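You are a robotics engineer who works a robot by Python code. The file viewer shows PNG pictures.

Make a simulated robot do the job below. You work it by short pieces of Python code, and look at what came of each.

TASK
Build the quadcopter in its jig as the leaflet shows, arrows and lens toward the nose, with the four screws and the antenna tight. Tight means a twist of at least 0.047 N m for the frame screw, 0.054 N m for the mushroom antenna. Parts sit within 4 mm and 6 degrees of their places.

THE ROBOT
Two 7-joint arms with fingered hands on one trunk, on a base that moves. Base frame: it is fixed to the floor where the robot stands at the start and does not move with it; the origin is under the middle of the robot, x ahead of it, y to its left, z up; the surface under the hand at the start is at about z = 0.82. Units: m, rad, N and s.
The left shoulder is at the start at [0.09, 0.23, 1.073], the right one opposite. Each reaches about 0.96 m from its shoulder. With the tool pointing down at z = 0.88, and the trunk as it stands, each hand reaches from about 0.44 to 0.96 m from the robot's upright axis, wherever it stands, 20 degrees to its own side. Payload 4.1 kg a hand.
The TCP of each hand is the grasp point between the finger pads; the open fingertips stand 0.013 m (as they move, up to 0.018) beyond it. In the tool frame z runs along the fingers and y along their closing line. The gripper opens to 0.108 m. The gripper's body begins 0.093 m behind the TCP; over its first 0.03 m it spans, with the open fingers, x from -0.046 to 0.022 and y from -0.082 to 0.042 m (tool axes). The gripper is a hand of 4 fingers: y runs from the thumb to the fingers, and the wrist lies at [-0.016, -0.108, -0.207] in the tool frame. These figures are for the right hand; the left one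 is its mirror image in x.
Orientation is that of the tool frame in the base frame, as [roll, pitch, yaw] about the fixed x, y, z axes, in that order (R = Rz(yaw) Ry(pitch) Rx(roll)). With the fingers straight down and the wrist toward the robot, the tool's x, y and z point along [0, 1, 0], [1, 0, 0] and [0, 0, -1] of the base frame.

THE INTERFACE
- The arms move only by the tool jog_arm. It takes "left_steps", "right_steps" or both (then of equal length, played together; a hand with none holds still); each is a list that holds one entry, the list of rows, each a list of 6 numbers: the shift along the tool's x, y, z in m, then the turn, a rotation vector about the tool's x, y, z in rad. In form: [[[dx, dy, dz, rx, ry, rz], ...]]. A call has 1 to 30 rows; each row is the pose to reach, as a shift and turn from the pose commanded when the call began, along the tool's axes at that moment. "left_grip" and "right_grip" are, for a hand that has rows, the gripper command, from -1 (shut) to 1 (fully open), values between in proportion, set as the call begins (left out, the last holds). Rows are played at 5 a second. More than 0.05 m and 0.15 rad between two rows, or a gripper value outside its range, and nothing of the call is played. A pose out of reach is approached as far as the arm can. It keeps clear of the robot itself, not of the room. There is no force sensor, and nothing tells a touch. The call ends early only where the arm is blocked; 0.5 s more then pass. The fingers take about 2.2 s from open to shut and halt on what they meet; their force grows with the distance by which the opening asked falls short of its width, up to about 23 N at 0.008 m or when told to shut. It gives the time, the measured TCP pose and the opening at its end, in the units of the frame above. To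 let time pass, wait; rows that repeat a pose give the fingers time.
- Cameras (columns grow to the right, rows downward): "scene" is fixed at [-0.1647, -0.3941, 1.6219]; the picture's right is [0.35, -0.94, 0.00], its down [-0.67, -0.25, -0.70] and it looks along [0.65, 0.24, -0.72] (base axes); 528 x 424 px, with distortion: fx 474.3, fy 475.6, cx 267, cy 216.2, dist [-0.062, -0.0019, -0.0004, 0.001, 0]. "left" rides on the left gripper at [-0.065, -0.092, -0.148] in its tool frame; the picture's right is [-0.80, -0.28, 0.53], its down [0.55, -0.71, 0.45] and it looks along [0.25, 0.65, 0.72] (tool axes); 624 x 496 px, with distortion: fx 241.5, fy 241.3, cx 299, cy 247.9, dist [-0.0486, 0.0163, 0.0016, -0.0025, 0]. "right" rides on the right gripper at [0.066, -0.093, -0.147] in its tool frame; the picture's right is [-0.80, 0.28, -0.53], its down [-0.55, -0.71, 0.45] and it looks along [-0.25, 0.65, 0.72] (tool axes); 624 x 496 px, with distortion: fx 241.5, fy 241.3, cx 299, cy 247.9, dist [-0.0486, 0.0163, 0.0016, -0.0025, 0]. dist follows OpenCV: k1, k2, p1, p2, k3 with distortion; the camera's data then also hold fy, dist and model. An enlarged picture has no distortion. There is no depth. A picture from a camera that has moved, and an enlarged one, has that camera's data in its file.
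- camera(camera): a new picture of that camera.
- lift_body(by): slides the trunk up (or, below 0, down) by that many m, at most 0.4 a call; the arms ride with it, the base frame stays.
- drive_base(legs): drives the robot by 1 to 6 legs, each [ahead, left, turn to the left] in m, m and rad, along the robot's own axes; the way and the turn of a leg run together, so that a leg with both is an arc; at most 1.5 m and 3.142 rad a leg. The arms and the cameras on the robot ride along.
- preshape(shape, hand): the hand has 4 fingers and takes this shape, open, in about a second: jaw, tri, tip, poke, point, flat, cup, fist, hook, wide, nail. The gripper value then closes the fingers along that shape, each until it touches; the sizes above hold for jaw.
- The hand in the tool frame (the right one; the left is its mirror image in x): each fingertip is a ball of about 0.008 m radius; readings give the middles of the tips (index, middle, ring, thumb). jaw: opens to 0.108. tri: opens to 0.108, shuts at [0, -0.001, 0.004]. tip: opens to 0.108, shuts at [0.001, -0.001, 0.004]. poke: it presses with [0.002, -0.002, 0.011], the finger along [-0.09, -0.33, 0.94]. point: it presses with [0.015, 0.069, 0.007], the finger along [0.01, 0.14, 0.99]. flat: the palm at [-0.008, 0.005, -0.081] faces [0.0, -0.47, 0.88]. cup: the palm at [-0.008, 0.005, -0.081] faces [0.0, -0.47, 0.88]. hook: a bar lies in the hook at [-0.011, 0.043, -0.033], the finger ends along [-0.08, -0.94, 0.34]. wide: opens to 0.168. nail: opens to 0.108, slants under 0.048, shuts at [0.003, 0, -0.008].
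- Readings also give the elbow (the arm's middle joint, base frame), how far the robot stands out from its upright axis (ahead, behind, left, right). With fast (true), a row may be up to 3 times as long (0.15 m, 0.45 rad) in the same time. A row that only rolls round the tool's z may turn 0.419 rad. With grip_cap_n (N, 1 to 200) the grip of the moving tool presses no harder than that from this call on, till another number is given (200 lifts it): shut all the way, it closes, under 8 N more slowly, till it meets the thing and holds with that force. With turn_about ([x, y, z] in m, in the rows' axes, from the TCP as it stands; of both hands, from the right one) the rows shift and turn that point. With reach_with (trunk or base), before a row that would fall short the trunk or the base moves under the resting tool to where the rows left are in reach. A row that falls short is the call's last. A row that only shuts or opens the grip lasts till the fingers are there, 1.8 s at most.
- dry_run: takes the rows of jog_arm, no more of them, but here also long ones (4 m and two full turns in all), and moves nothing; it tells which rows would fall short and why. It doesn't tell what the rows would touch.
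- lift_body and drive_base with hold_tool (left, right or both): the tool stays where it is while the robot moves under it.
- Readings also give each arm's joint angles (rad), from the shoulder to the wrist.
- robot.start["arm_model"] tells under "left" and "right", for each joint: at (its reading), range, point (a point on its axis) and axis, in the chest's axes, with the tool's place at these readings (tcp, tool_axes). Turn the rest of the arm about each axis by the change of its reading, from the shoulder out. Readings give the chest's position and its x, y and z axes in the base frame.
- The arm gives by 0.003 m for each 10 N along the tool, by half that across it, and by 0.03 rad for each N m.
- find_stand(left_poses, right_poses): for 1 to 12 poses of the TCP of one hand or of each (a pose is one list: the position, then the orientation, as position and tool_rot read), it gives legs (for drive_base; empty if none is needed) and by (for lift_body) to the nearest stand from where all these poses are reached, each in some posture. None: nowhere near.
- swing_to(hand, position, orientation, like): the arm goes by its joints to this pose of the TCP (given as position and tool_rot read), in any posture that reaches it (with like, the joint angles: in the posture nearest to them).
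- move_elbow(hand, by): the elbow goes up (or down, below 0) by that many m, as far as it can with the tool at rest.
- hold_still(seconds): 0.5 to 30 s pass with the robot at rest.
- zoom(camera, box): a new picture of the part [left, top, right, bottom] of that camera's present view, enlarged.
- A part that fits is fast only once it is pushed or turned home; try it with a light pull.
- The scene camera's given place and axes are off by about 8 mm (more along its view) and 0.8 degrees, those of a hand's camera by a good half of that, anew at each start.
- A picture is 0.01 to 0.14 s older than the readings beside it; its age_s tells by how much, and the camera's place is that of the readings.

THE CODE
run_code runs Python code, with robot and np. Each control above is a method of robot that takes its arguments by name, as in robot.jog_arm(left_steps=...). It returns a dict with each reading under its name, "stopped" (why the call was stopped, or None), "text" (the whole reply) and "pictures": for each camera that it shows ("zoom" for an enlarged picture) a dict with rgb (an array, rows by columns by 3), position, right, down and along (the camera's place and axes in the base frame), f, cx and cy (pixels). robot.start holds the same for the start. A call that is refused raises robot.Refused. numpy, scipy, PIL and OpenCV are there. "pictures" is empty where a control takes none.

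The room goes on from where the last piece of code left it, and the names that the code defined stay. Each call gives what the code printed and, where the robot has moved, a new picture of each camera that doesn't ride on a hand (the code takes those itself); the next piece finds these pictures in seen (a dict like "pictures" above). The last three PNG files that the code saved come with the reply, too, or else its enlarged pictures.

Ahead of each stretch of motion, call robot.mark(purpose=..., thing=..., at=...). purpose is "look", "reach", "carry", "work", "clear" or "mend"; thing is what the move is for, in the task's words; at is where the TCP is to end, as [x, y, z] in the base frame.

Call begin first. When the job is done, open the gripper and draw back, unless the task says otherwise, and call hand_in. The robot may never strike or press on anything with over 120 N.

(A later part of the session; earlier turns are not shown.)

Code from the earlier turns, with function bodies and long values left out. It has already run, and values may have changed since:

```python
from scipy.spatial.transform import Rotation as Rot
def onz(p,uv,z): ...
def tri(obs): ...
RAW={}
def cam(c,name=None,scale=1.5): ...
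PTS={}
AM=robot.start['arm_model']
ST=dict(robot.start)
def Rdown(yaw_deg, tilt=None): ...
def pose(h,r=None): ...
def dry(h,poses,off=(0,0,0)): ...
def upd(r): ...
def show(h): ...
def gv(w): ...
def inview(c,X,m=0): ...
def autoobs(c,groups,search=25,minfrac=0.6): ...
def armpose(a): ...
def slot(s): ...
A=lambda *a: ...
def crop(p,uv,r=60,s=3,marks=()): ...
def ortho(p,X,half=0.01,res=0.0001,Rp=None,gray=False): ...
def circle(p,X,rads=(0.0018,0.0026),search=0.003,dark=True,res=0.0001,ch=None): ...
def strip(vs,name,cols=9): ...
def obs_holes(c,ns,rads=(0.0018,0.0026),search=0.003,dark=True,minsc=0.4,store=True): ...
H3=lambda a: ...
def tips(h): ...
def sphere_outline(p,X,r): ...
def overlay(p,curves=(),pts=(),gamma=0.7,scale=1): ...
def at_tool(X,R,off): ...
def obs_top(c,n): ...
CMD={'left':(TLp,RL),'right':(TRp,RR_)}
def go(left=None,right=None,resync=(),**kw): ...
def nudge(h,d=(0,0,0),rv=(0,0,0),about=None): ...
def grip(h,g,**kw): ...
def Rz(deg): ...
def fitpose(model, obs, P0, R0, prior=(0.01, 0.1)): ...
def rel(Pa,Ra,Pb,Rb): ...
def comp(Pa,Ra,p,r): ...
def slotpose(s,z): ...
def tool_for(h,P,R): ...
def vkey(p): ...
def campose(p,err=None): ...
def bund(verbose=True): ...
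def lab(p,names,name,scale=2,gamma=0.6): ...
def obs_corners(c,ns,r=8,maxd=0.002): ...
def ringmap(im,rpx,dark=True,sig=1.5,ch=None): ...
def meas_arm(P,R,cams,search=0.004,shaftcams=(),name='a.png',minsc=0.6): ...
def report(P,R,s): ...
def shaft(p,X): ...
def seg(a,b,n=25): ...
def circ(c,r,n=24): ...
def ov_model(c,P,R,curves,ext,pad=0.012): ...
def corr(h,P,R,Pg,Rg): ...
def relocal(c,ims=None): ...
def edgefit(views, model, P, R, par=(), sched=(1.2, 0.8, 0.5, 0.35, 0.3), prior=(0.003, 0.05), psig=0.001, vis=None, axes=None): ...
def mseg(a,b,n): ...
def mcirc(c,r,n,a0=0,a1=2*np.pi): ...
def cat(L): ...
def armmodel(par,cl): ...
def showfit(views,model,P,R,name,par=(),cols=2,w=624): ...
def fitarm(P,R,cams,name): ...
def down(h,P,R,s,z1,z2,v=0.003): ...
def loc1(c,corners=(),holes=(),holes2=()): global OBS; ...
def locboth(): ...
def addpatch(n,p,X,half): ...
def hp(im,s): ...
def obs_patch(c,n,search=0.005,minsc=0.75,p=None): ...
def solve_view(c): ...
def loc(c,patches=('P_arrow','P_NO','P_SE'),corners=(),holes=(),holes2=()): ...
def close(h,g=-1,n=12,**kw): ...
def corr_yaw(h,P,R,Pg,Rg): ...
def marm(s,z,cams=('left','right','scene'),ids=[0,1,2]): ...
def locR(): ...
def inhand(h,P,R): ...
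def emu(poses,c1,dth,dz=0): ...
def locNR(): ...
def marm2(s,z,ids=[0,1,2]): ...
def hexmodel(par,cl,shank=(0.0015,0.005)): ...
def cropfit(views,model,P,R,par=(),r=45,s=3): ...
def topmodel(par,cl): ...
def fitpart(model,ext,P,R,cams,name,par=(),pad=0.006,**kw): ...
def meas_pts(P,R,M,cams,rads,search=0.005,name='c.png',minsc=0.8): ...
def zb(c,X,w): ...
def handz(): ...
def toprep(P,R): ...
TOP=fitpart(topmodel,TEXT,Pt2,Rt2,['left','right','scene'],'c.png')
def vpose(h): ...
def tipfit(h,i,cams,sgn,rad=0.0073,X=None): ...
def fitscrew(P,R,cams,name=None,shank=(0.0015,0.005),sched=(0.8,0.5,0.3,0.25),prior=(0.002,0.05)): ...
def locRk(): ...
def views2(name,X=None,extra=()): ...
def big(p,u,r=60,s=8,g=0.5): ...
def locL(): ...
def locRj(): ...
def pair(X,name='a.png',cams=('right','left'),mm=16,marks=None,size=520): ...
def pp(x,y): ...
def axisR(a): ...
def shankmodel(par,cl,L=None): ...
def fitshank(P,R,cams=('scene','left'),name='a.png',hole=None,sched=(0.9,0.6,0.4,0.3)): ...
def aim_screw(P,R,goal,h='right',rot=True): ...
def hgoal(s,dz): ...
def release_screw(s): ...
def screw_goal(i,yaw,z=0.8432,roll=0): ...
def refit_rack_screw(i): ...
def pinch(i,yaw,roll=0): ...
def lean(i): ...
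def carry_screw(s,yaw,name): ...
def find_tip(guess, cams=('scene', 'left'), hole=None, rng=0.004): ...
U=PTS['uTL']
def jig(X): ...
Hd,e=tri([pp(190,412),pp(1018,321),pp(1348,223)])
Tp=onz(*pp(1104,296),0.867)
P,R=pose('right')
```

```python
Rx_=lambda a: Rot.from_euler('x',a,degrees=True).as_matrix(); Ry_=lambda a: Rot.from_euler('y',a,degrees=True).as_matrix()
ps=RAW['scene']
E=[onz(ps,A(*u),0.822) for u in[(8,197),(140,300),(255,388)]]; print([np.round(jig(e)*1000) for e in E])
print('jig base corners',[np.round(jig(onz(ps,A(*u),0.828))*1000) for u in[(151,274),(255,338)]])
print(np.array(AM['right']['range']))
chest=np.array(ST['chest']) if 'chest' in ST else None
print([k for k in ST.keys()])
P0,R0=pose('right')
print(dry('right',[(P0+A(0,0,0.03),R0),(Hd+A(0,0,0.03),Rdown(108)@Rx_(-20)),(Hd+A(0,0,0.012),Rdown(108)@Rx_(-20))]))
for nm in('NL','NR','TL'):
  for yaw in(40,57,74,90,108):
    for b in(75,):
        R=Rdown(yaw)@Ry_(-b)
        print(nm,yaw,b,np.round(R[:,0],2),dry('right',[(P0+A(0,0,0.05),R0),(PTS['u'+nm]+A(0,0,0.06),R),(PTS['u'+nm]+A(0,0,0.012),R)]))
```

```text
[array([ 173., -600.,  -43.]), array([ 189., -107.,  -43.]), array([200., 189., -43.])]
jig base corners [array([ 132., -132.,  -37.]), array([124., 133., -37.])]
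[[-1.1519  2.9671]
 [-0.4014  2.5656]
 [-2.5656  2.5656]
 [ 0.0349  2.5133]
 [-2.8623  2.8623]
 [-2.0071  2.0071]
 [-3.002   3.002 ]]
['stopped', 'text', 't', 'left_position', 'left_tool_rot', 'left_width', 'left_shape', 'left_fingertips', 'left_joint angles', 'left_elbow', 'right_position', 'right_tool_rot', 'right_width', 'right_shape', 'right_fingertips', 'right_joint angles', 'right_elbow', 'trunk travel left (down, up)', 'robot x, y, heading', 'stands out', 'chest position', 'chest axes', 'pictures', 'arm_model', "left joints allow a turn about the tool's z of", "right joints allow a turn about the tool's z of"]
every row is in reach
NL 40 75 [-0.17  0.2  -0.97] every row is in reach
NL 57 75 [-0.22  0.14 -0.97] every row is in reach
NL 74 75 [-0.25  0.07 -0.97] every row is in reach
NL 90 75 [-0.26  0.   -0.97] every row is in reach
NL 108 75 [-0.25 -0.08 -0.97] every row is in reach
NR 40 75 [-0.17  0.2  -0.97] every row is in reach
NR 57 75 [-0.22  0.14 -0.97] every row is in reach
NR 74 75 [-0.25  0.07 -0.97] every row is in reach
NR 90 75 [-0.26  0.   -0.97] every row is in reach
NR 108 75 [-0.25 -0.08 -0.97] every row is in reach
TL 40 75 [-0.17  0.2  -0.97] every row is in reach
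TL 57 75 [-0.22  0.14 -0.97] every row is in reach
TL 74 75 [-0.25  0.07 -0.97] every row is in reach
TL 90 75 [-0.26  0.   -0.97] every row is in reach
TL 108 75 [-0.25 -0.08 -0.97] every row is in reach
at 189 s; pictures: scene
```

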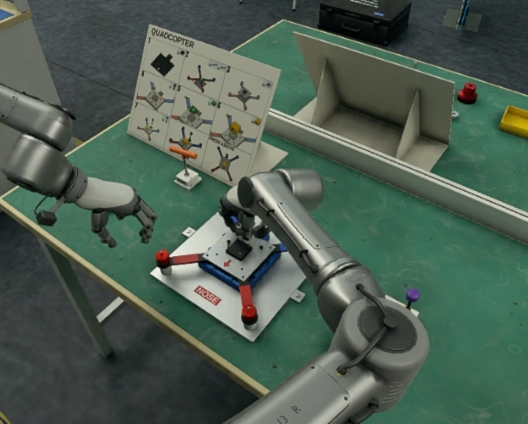

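```python
sd=(Tp-Hd); sd[2]=0; sd/=np.linalg.norm(sd); print(sd)
RPK=Rdown(108)@Rx_(-20)
BALL=A(0.0027,0.0006,0.0035)
tgt=Hd+sd*0.0045; tgt[2]=0.865+0.0142-0.0025
Tk=at_tool(tgt,RPK,BALL)
robot.mark(purpose='mend',thing='fallen frame screw',at=Tk.tolist())
P,R=CMD['right']
r=go(right=[(P+A(0,0,0.022),R,0.012),(Tk+A(0.004,0.004,0.036),RPK,0.015,0.14)])
r=upd(robot.preshape(shape='poke',hand='right')); print(ST['right_fingertips'])
r=go(right=[(Tk+A(0,0,0.010),RPK,0.012)])
cam('scene'); locL()
pair(Hd+A(0,0,0.008),'a.png',('scene','left'),30,size=700);
```

```text
[-0.9507 -0.3102  0.    ]
 err mm [1.8492 0.2631 0.1163] mrad [ 8.7 -2.4 -2.5] | right t 191.8 [ 0.4259 -0.0768  0.9159] yaw 107.96 z [-0.1026  0.3337 -0.9371] w 0.0 q [ 1.31  0.24 -0.91  0.89  2.12 -1.51 -1.42] el [0.1595, -0.3278, 1.1078]
[[0.0018, 0.0024, 0.0039], [-0.0097, -0.004, -0.0486], [-0.027, -0.0079, -0.0552], [0.007, -0.0002, -0.0422]]
 err mm [ 2.0492 -0.4369 -1.1837] mrad [ 6.5 -2.1 -3.6] | right t 195.1 [ 0.4221 -0.0815  0.8886] yaw 107.88 z [-0.1025  0.3317 -0.9378] w 0.0 q [ 1.29  0.23 -0.94  0.87  2.12 -1.49 -1.46] el [0.1566, -0.3263, 1.1008]
P_NO [-0.3  0.8] 0.98 P_SE [-0.2  0.6] 0.97 P_red [-0.5  1.4] 0.92 ('loc left 10 pts, med px 0.49 bad []', array([ 0. , -0.3, -0.1,  1.9, -0.8,  1.2]))
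at 195 s; pictures: scene, a.png
```

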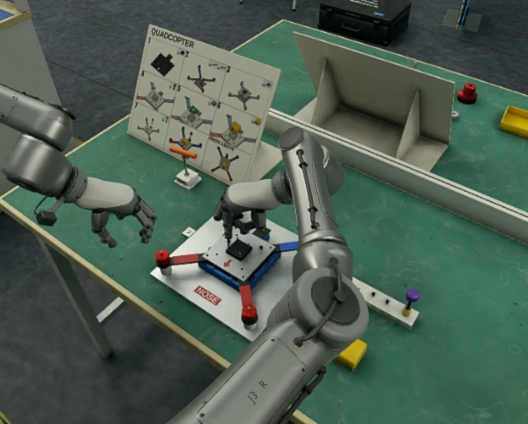

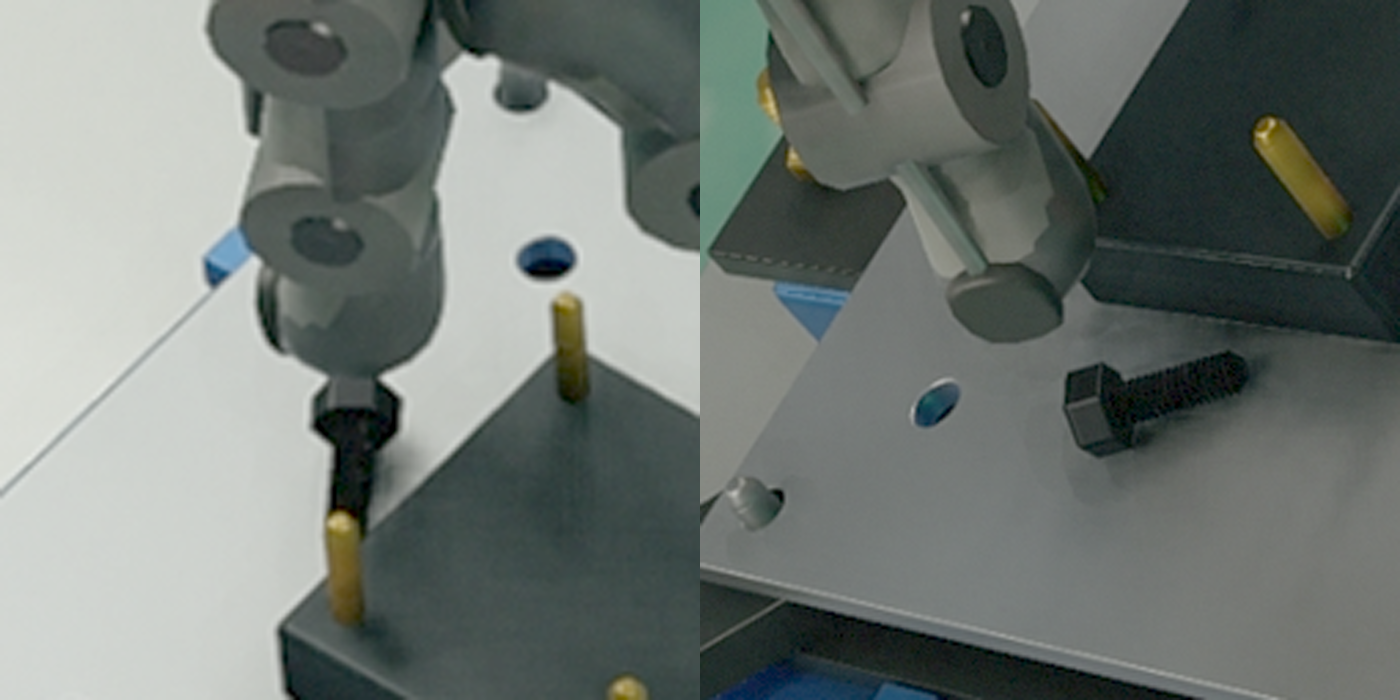

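```python
B,e=tri([pp(358,292),pp(1014,240)]); print(B,e)
Hd2,e=tri([pp(357,412),pp(1100,410)]); print(Hd2,e)
Tp2=onz(*pp(1243,371),0.867); print(Tp2)
P,R=pose('right'); print('ball in tool',R.T@(B-A(0,0,0.0025)-P), 'ball-head along, side, up',(B-Hd2)@sd,(B-Hd2)@np.cross(A(0,0,1),sd),B[2]-0.865)
def sph(c,r):
    def f(p):
        d=c-campose(p)[0]; d/=np.linalg.norm(d); a=np.cross(d,A(0,0,1)); a/=np.linalg.norm(a); b=np.cross(d,a); t=np.arange(0,6.28,0.15)
        return c+r*(np.cos(t)[:,None]*a+np.sin(t)[:,None]*b)
    return f
pair(Hd+A(0,0,0.008),'a.png',('scene','left'),30,marks=sph(B,0.0072),size=700);
```

```text
[ 0.4186 -0.0814  0.8876] [0.00022041068861501146, 0.00022041068861480476]
[ 0.4213 -0.0788  0.8687] [0.00011890760282573511, 0.00011890760282551545]
[ 0.4082 -0.0824  0.867 ]
ball in tool [ 0.0033 -0.0001  0.0037] ball-head along, side, up 0.00336784738558515 0.0015803340370030363 0.022625795090466916
at 195 s; pictures: a.png
```

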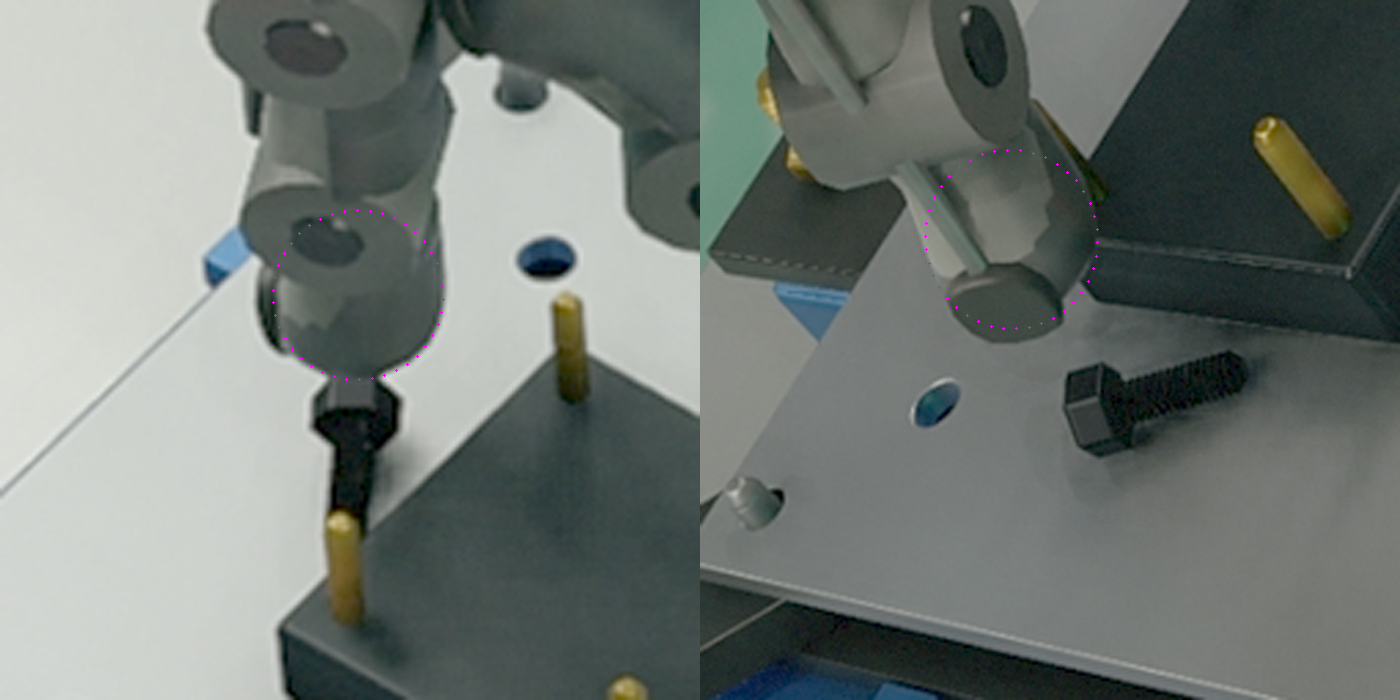

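```python
Hd=Hd2; sd=(Tp2+Tp)/2-Hd; sd[2]=0; sd/=np.linalg.norm(sd); sn=np.cross(A(0,0,1),sd)
goal=Hd+sd*0.0070; goal[2]=0.865+0.0120
P,R=CMD['right']; T1=P+goal-B
r=go(right=[(T1+A(0,0,0.004),R,0.005),(T1,R,0.002)])
cam('scene'); locL()
pair(Hd+A(0,0,0.005),'a.png',('scene','left'),22,marks=sph(goal,0.0072),size=700);
```

```text
err mm [ 0.9431 -0.0746  0.8421] mrad [ 6.5 -2.1 -3.6] | right t 196.6 [ 0.417  -0.0806  0.88  ] yaw 107.88 z [-0.1025  0.3317 -0.9378] w 0.0 q [ 1.27  0.24 -0.95  0.89  2.12 -1.48 -1.46] el [0.1554, -0.3292, 1.0919]
P_NO [-0.3  0.8] 0.98 P_SE [-0.3  0.7] 0.97 P_red [-0.5  1.4] 0.91 ('loc left 10 pts, med px 0.47 bad []', array([-0. , -0.3, -0.1,  1.9, -0.7,  1.3]))
at 197 s; pictures: scene, a.png
```

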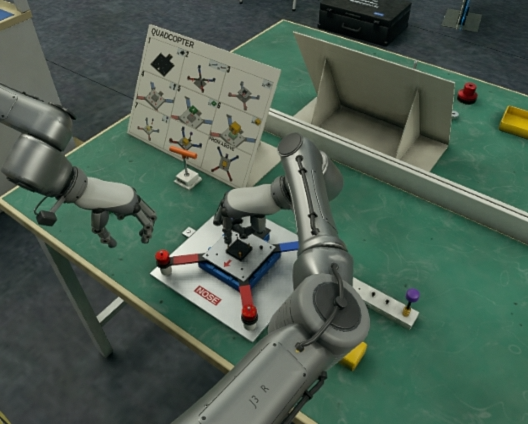

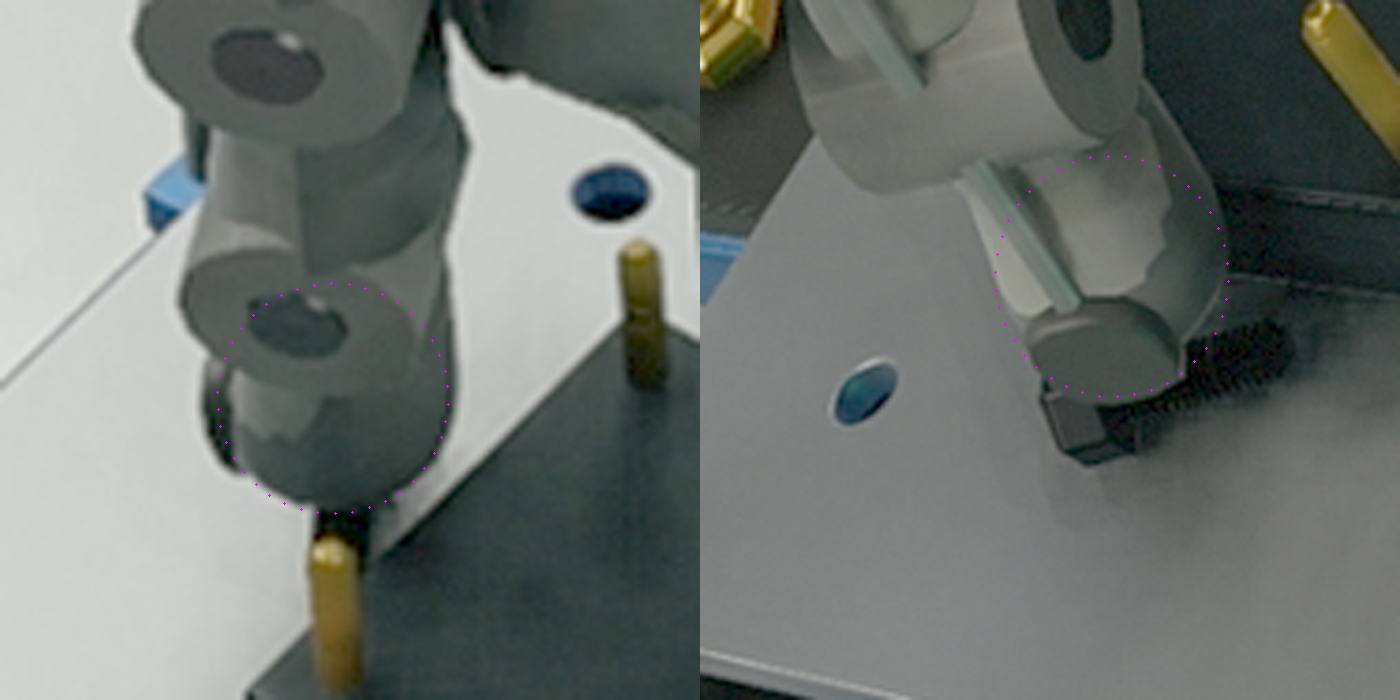

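```python
P,R=CMD['right']
r=go(right=[(P-sd*0.009-A(0,0,0.0002),R,0.002)])
cam('scene'); locL()
pair(Hd-sd*0.009+A(0,0,0.005),'a.png',('scene','left'),22,marks=sph(goal-sd*0.009,0.0072),size=700);
```

```text
err mm [ 0.2218 -0.358   0.4421] mrad [ 6.5 -2.1 -1.6] | right t 198.1 [ 0.4249 -0.0783  0.8794] yaw 108.00 z [-0.1032  0.3315 -0.9378] w 0.0 q [ 1.29  0.2  -0.93  0.81  2.11 -1.5  -1.49] el [0.1579, -0.3144, 1.0945]
P_NO [-0.3  1. ] 0.97 P_SE [-0.2  0.8] 0.97 P_red [-0.5  1.5] 0.91 ('loc left 9 pts, med px 0.58 bad []', array([ 0.1, -0.4, -0.2,  2.1, -1.2,  1.8]))
at 198 s; pictures: scene, a.png
```

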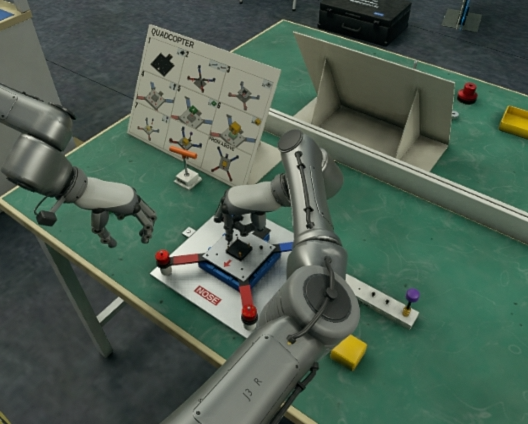

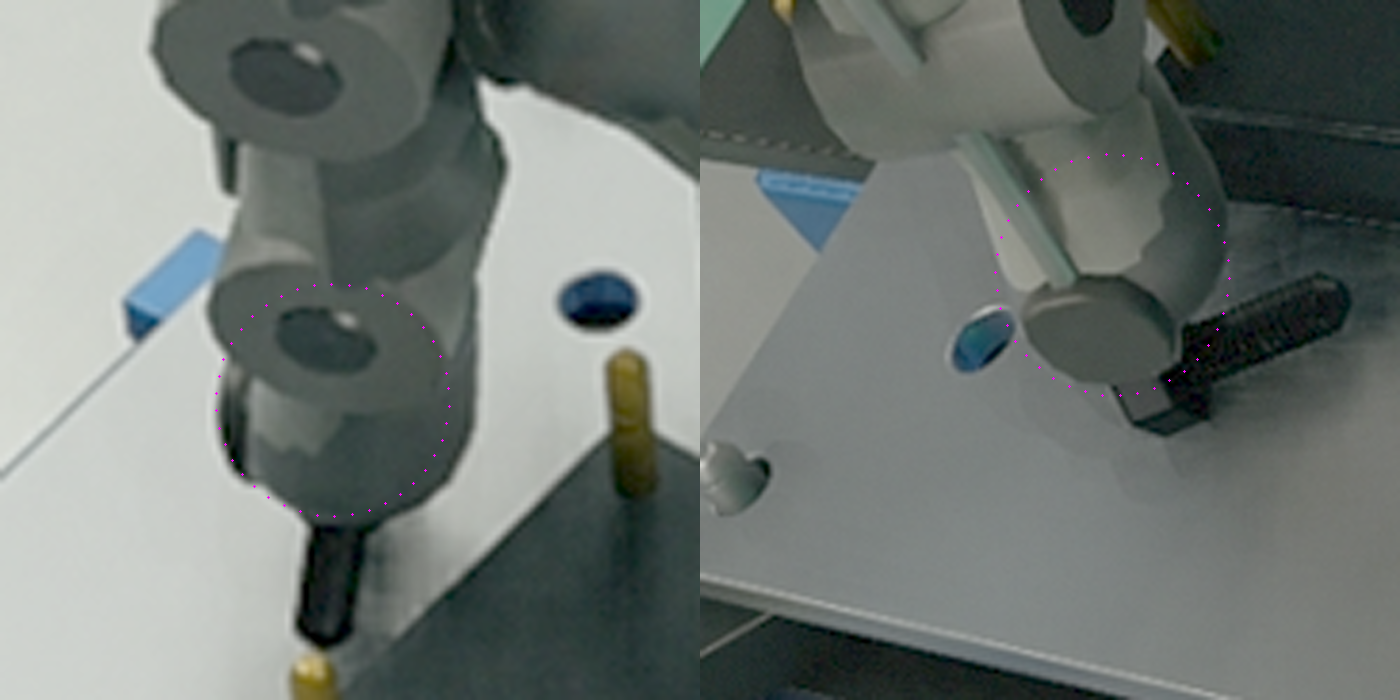

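```python
T3,e=tri([pp(325,628),pp(1335,297)]); print('tip',T3,e,(T3-Hd)@sd,(T3-Hd)@sn,T3[2]-0.865)
B3,e=tri([pp(358,406),pp(1108,258)]); print('ball',B3,e,(B3-Hd)@sd,(B3-Hd)@sn,B3[2]-0.865)
cam('right'); pair(Hd-sd*0.005+A(0,0,0.003),'a.png',('right',),22,size=800);
```

```text
tip [ 0.4127 -0.0817  0.8684] [0.00016685104046005786, 0.00016685104046022562] 0.009065756422043169 0.00029699306407690216 0.0034419727614866114
ball [ 0.4238 -0.0797  0.8768] [0.00034521939609688225, 0.0003452193960967314] -0.0021673204098065337 0.001598030934148012 0.01184589778099232
at 198 s; pictures: a.png
```

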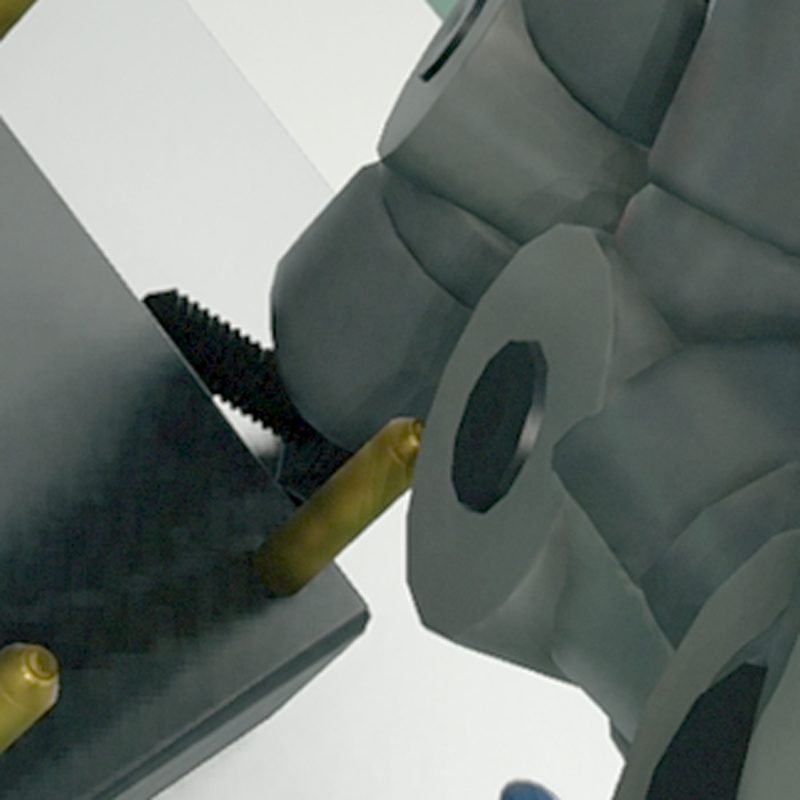

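```python
P,R=CMD['right']
r=go(right=[(P-sd*0.001-A(0,0,0.0008)-sn*0.0004,R,0.002),(P-sd*0.009-A(0,0,0.0008)-sn*0.0006,R,0.002)])
cam('scene'); locL()
pair(Hd-sd*0.014+A(0,0,0.005),'a.png',('scene','left'),22,marks=sph(B3-sd*0.009,0.0072),size=700);
```

```text
err mm [ 1.0728 -1.9162  1.8421] mrad [ 4.6 -2.7 -3.6] | right t 200.9 [ 0.4342 -0.0767  0.88  ] yaw 107.88 z [-0.102   0.33   -0.9385] w 0.0 q [ 1.32  0.15 -0.92  0.7   2.09 -1.53 -1.54] el [0.1668, -0.2917, 1.1037]
P_NO [-0.2  0.7] 0.97 P_SE [-0.2  0.7] 0.97 P_red [0.  0.1] 0.91 None
at 203 s; pictures: scene, a.png
```

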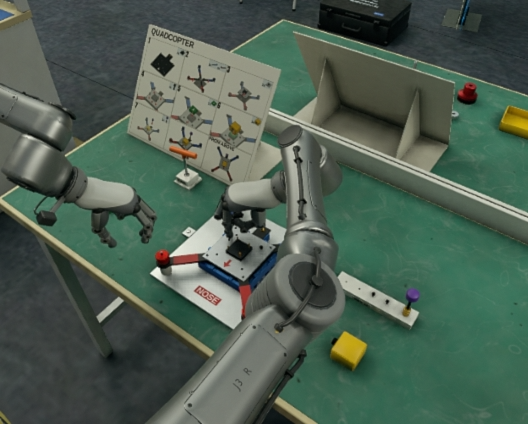

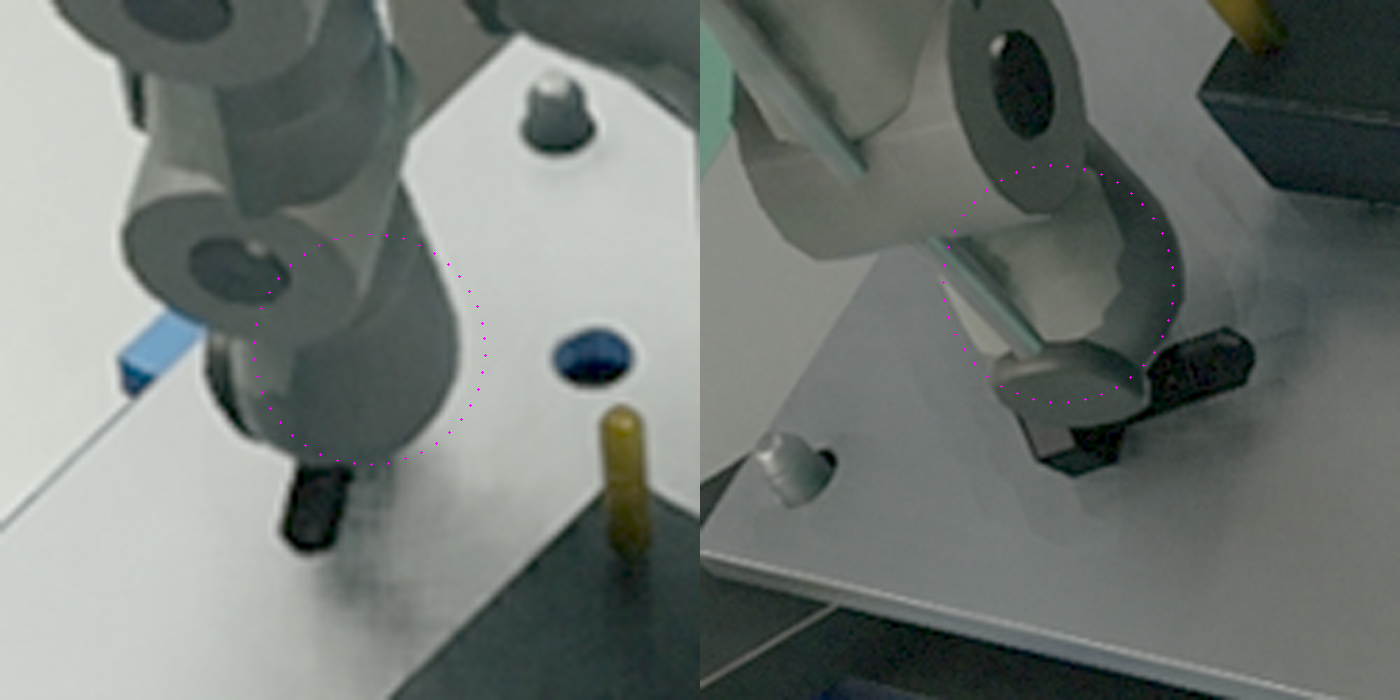

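```python
T3,e=tri([pp(309,535),pp(1238,350)]); print('tip',T3,e,(T3-Hd)@sd,(T3-Hd)@sn,T3[2]-0.865, jig(T3)*1000)
print(ST['right_fingertips'])
H3=onz(*pp(1062,425),0.8685); print(H3,jig(H3)*1000)
```

```text
tip [ 0.423  -0.0766  0.8693] [7.420578975323018e-05, 7.420578975358199e-05] -0.0022832989348049114 -0.0016394613219284442 0.004259465589827149 [ -7.6033 -34.9334   4.287 ]
[[0.0014, 0.0026, 0.0042], [-0.0098, -0.0038, -0.0511], [-0.027, -0.008, -0.0594], [0.006, -0.003, -0.0435]]
[ 0.4369 -0.0732  0.8685] [-19.9919 -41.9683   3.5275]
at 203 s; pictures: none, as the robot has not moved
```

```python
P,R=CMD['right']
RP1=Rdown(106)@Ry_(15)@Rx_(-5)
Th=at_tool(A(0.4369,-0.0732,0.865+0.045),RP1,(0.003,0,0))
robot.mark(purpose='mend',thing='fallen frame screw',at=(Th-A(0,0,0.045)).tolist())
r=go(right=[(P+A(0,0,0.006),R,0.003),(Th,RP1,0.012,0.1)])
r=upd(robot.preshape(shape='nail',hand='right'))
r=go(right=[(Th-A(0,0,0.004),RP1,0.0006),(Th-A(0,0,0.022),RP1,0.005)],rg=gv(0.018),grip_cap_n=200); print(ST['right_fingertips'])
cam('scene'); locL(); cam('right')
pair(A(0.432,-0.0745,0.875),'a.png',('scene','left','right'),28,size=600);
```

```text
err mm [-1.0855 -1.8987 -9.8235] mrad [121.8 -72.   -1.2] | right t 205.0 [ 0.4386 -0.0743  0.8994] yaw 105.42 z [-0.2021  0.1309 -0.9706] w 0.0 q [ 1.43 -0.05 -0.58  0.4   1.63 -1.75 -1.46] el [0.1802, -0.2137, 1.1392]
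 err mm [-2.9855 -2.0987  4.4765] mrad [121.5 -68.   -2.6] | right t 210.4 [ 0.4367 -0.0745  0.8917] yaw 105.31 z [-0.2059  0.1309 -0.9698] w 0.0179 q [ 1.43 -0.06 -0.55  0.38  1.59 -1.75 -1.48] el [0.1781, -0.2121, 1.1349]
[[0.0016, 0.0175, -0.0064], [-0.0087, -0.0035, -0.0508], [-0.027, -0.0078, -0.0605], [0.0006, -0.0174, -0.0084]]
P_NO [-0.3  0.7] 0.97 P_SE [-0.2  0.5] 0.97 P_red [-0.4  1.3] 0.95 ('loc left 9 pts, med px 0.56 bad []', array([ 0.1, -0.2, -0.1,  2.3, -1.2,  2.2]))
at 210 s; pictures: scene, a.png
```

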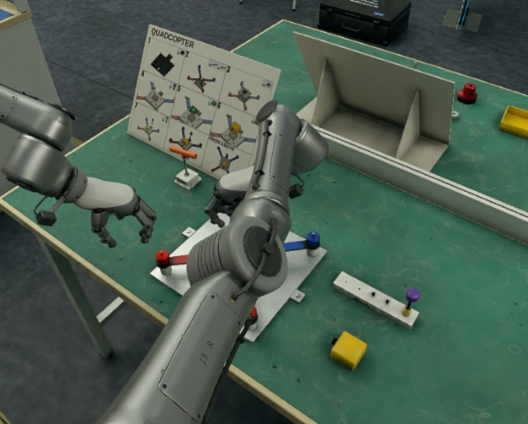

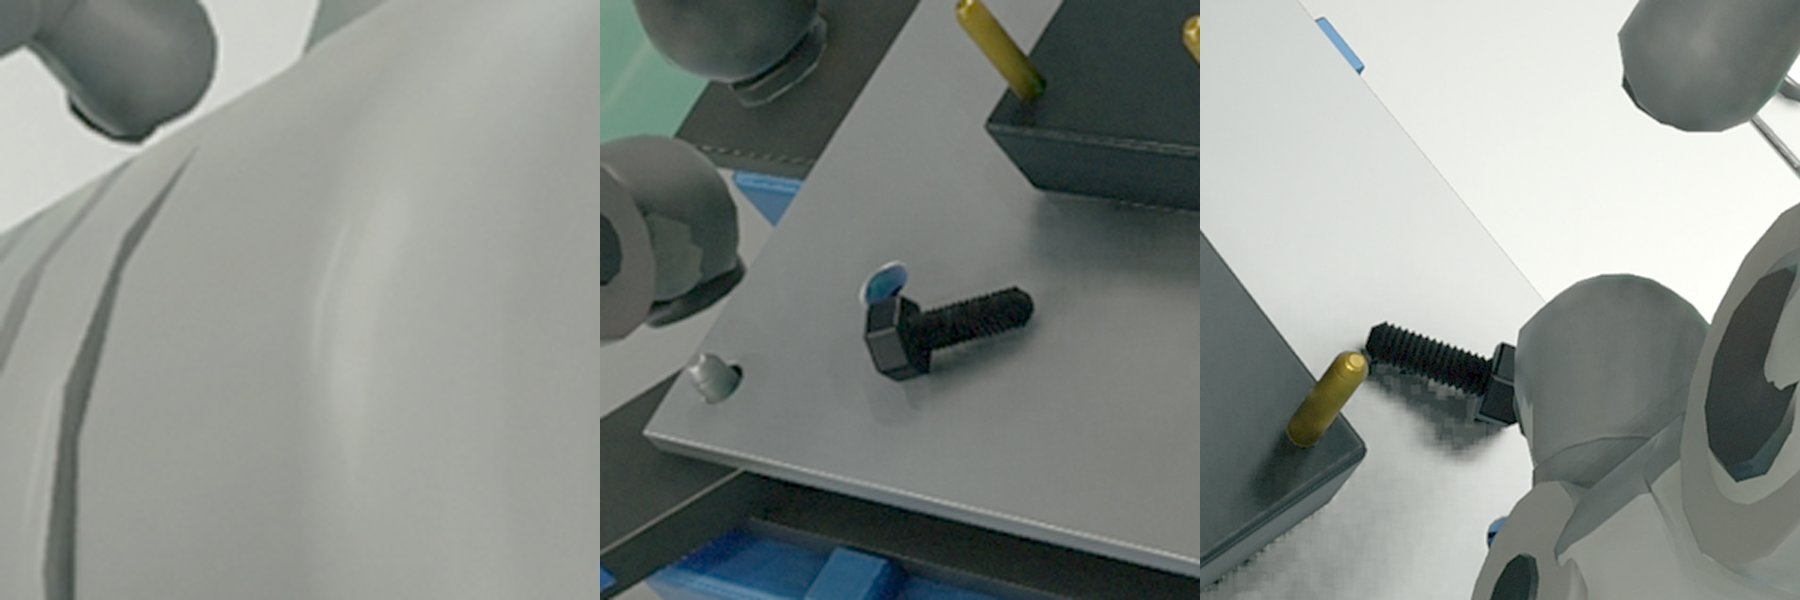

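```python
print(ST['stands out'],ST['robot x, y, heading'],ST['chest position'],ST['chest axes'],ST['stopped'])
print(jig(A(*ST['robot x, y, heading'][:2],0.865))*1000)
locRj()
pair(A(0.432,-0.0745,0.872),'a.png',('left','right'),18,size=700);
```

```text
[0.824, 0.289, 0.644, 0.318] [-0.206, 0.031, -0.346] [-0.1999, 0.0315, 1.1819] [[0.9399, -0.3415, -0.0043], [0.3415, 0.9399, -0.0021], [0.0048, 0.0005, 1.0]] None
[627.0208  32.1438   0.0275]
P_NO [ 0.7 -1.8] 0.93 P_SE [ 0.7 -1.7] 0.92 P_red [ 0.5 -1.1] 0.95 ('loc right 5 pts, med px 0.26 bad []', array([-0.6, -0.1,  0.3,  2.3,  4.6,  4.7]))
at 210 s; pictures: a.png
```

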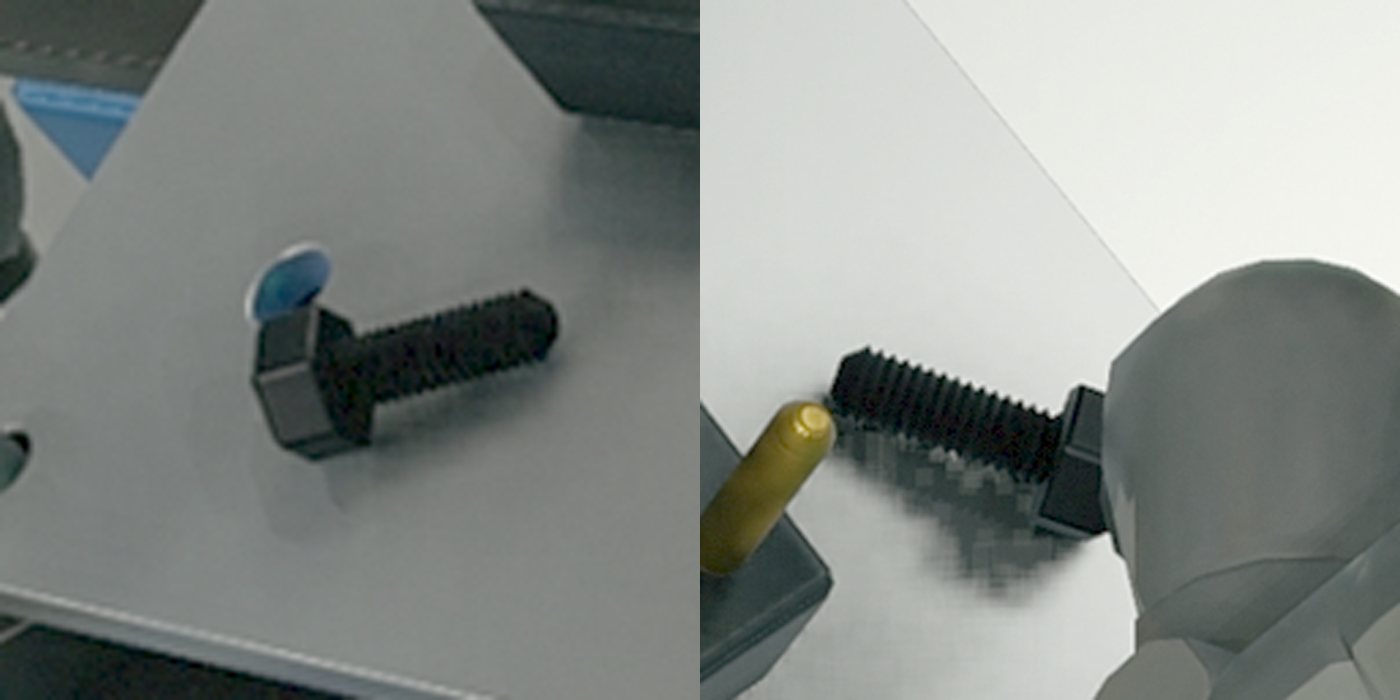

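```python
Hs,e=tri([pp(312,383),pp(1085,465)]); Ts,e2=tri([pp(541,324),pp(848,374)]); print(Hs,e,Ts,e2)
r=upd(robot.drive_base(legs=[[0.06,0,0]],hold_tool='both')); print(r['stopped'],ST['robot x, y, heading']); show('left'); show('right'); print(CMD['left'][0])
```

```text
[ 0.4373 -0.0758  0.8685] [0.00031241114214425347, 0.0003124111421441539] [ 0.4247 -0.0793  0.8666] [0.0001751034663181954, 0.0001751034663181478]
None [-0.1517, 0.0107, -0.353]
left t 212.4 [0.3138 0.0853 0.9261] yaw -49.89 z [ 0.0017 -0.002  -1.    ] w 0.0438 q [ 1.56  1.56 -1.75  2.49 -2.24  0.75 -2.07] el [0.2713, 0.4653, 1.2982]
right t 212.4 [ 0.4336 -0.0752  0.893 ] yaw 105.33 z [-0.2041  0.1315 -0.9701] w 0.0178 q [ 1.09  0.08 -0.56  1.16  1.58 -1.77 -1.03] el [0.1913, -0.3107, 1.0215]
[0.315 0.085 0.925]
at 212 s; pictures: scene
```

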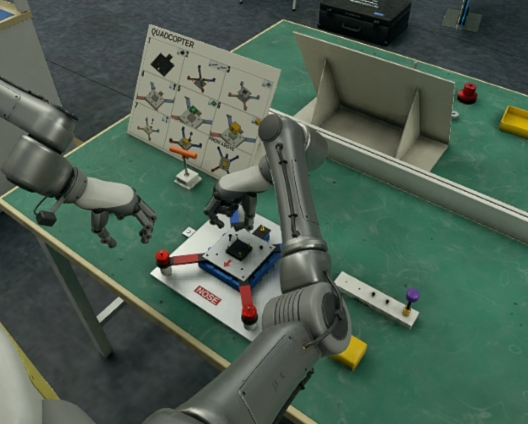

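```python
CMD['left']=pose('left')
RP1=Rdown(105.5)@Ry_(15)@Rx_(-6)
PC=A(0.003,0.0004,-0.008)
Tg=at_tool(A(Hs[0],Hs[1],0.865+0.009-0.0025),RP1,PC)
ps_=go(right=[(Tg+A(0,0,0.007),RP1,0.006,0.05)],resync=['right'],test=True)
print(dry('right',[(Tg+A(0,0,0.007),RP1),(Tg,RP1)]))
```

```text
6 rows: ['every row is in reach']
every row is in reach
at 212 s; pictures: scene
```

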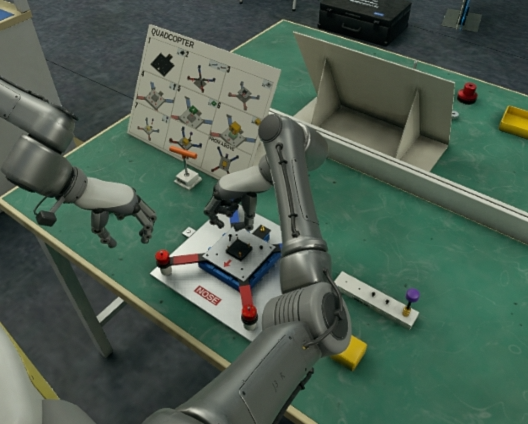

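```python
robot.mark(purpose='mend',thing='fallen frame screw',at=Tg.tolist())
r=go(right=[(Tg+A(0,0,0.008),RP1,0.006,0.05)],resync=['right']); print(ST['right_fingertips'])
cam('scene'); locL(); locRj()
def balls(h='right',dx=0.0012):
    Pv,Rv=vpose(h); t=np.array(ST[h+'_fingertips'])[[0,3]]+A(dx,0,0); return Pv+t@Rv.T
Bs=balls(); print(Bs, 'mid-head',(Bs.mean(0)-Hs)*1000)
pair(Hs+A(0,0,0.008),'a.png',('scene','left','right'),26,marks=lambda p:np.vstack([sph(b,0.0072)(p) for b in Bs]),size=620);
```

```text
err mm [ 1.8159  0.4654 -1.7981] mrad [-1.1 -0.1  2.4] | right t 214.6 [ 0.4398 -0.0747  0.8692] yaw 104.08 z [-0.276   0.0302 -0.9607] w 0.0178 q [ 1.22  0.09 -0.79  0.98  1.73 -1.68 -1.06] el [0.2148, -0.3013, 1.0632]
[[0.0016, 0.0175, -0.0064], [-0.0087, -0.0035, -0.0508], [-0.027, -0.0078, -0.0605], [0.0006, -0.0174, -0.0084]]
P_NO [-0.2  0.8] 0.97 P_SE [-0.2  0.6] 0.97 P_red [-0.3  1.4] 0.94 ('loc left 9 pts, med px 0.54 bad []', array([ 0.2, -0.2, -0.1,  2.4, -1.3,  2.1]))
P_NO [ 0.  -0.3] 0.94 P_SE [-0.  -0.4] 0.93 P_red [-0.2  0.3] 0.93 ('loc right 5 pts, med px 0.45 bad []', array([-0.6,  1. ,  0.5,  2.4,  1.8,  5.4]))
[[ 0.4348 -0.0588  0.877 ]
 [ 0.4445 -0.0924  0.875 ]] mid-head [2.3407 0.2162 7.4794]
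at 215 s; pictures: scene, a.png
```

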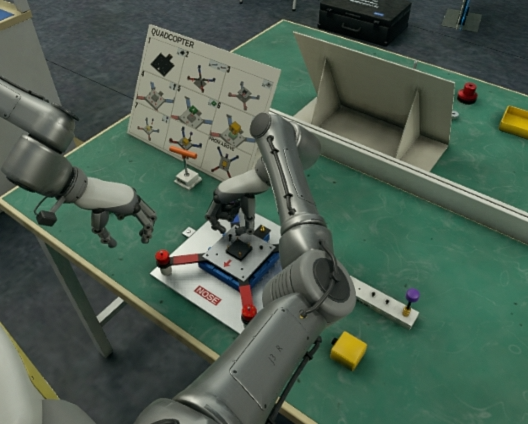

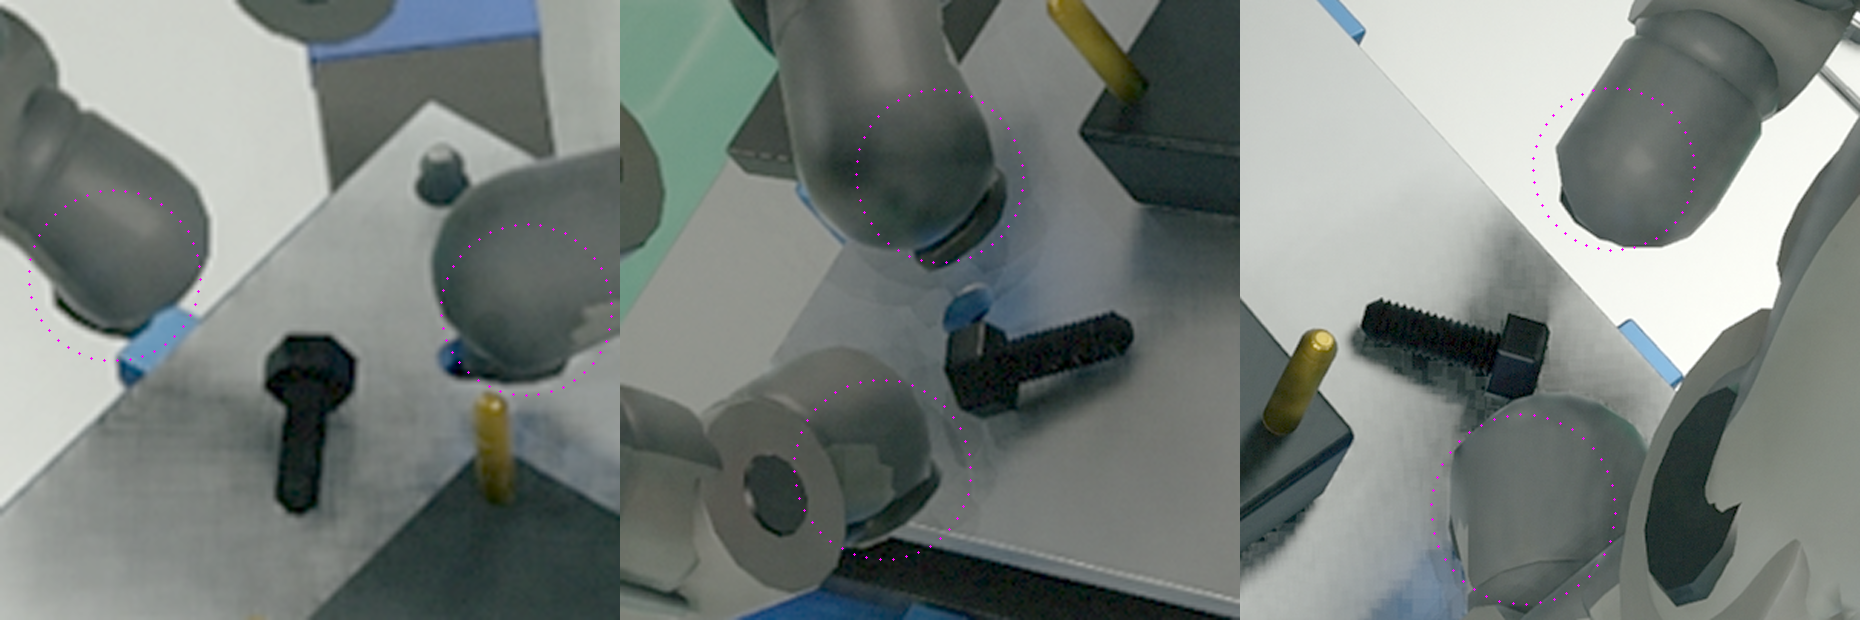

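```python
Bi,e=tri([pp(128,250),pp(848,437),pp(1640,165)]); Bt,e2=tri([pp(525,280),pp(895,152),pp(1548,492)])
Hs,e3=tri([pp(311,370),pp(981,368),pp(1519,355)]); Ts,e4=tri([pp(298,498),pp(1122,330),pp(1372,317)])
sd=Ts-Hs; sd[2]=0; sd/=np.linalg.norm(sd); sn=np.cross(A(0,0,1),sd); print(np.degrees(np.arctan2(sd[1],sd[0])))
S=lambda X: np.round(A((X-Hs)@sd,(X-Hs)@sn,X[2]-0.865)*1000,1)
print(S(Bi),S(Bt),S(Hs),S(Ts),np.round(np.array(e+e2+e3+e4)*1000,1))
Ni,e=tri([pp(140,331),pp(925,497)]); Nt,e2=tri([pp(485,372),pp(970,240)]); print(S(Ni),S(Nt),e,e2)
Pv,Rv=vpose('right'); print(Rv.T@(Bi-Pv)*1000,Rv.T@(Bt-Pv)*1000)
pair(Hs+A(0,0,0.008),'a.png',('scene','left','right'),26,marks=lambda p:np.vstack([sph(Bi,0.0072)(p),sph(Bt,0.008)(p)]),size=620);
```

```text
-162.0136595595443
[ -4.  -15.2  14.9] [-2.8 18.4 13.7] [0.  0.  3.9] [12.8 -0.   1.7] [0.7 0.3 0.4 0.7 0.9 0.2 0.2 0.1 0.1 0.3 0.1 0.2]
[ -2.7 -14.8   5.8] [-0.8 14.7  4.7] [0.0004196092871188542, 0.000419609287118928] [0.0010373342361620272, 0.0010373342361620864]
[ 2.4186 16.5377 -9.7012] [  1.7617 -17.0016 -12.1356]
at 215 s; pictures: a.png
```

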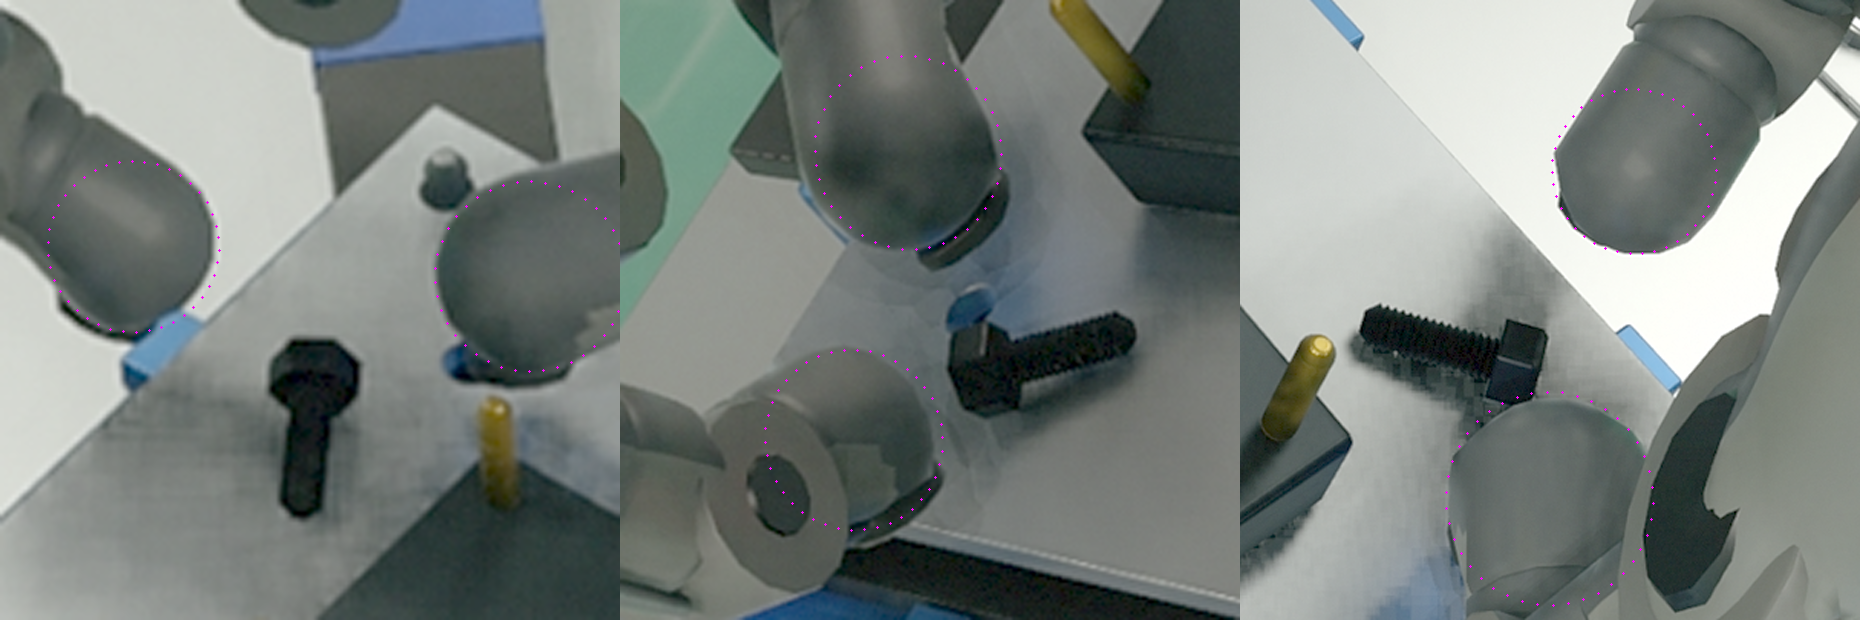

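```python
P,R=CMD['right']; d=sd*0.0033-sn*0.0009
r=go(right=[(P+d-A(0,0,0.001),R,0.0012),(P+d-A(0,0,0.0062),R,0.002)],rg=gv(0.013)); print(ST['right_fingertips'])
cam('scene'); locL(); locRj()
Pv,Rv=vpose('right'); t=np.array(ST['right_fingertips'])[[0,3]]+A(0.001,0,-0.0035); Bs=Pv+t@Rv.T; print(S(Bs[0]),S(Bs[1]))
pair(Hs+A(0,0,0.005),'a.png',('scene','left','right'),22,marks=lambda p:np.vstack([sph(Bs[0],0.0072)(p),sph(Bs[1],0.008)(p)]),size=620);
```

```text
err mm [ 2.8326  1.6283 -0.7981] mrad [-1.1 -0.1  2.4] | right t 216.7 [ 0.4374 -0.0737  0.864 ] yaw 104.08 z [-0.276   0.0302 -0.9607] w 0.0138 q [ 1.2   0.1  -0.8   1.    1.72 -1.67 -1.05] el [0.2083, -0.3056, 1.0576]
[[0.0032, 0.0138, -0.0064], [-0.0087, -0.0035, -0.0508], [-0.027, -0.0078, -0.0605], [0.0004, -0.0147, -0.0093]]
P_NO [-0.3  0.8] 0.97 P_SE [-0.3  0.6] 0.97 P_red [-0.5  1.3] 0.94 ('loc left 9 pts, med px 0.53 bad []', array([ 0.1, -0.2, -0. ,  2.3, -1.3,  2. ]))
P_NO [-0.8  1.5] 0.93 P_SE [-0.9  1.2] 0.92 P_red [-0.7  2. ] 0.94 ('loc right 5 pts, med px 0.27 bad []', array([-1.6,  1.8,  1. ,  1.6,  1.8,  3.1]))
[  0.4 -13.9   8.8] [-1.1 14.9  8. ]
at 217 s; pictures: scene, a.png
```

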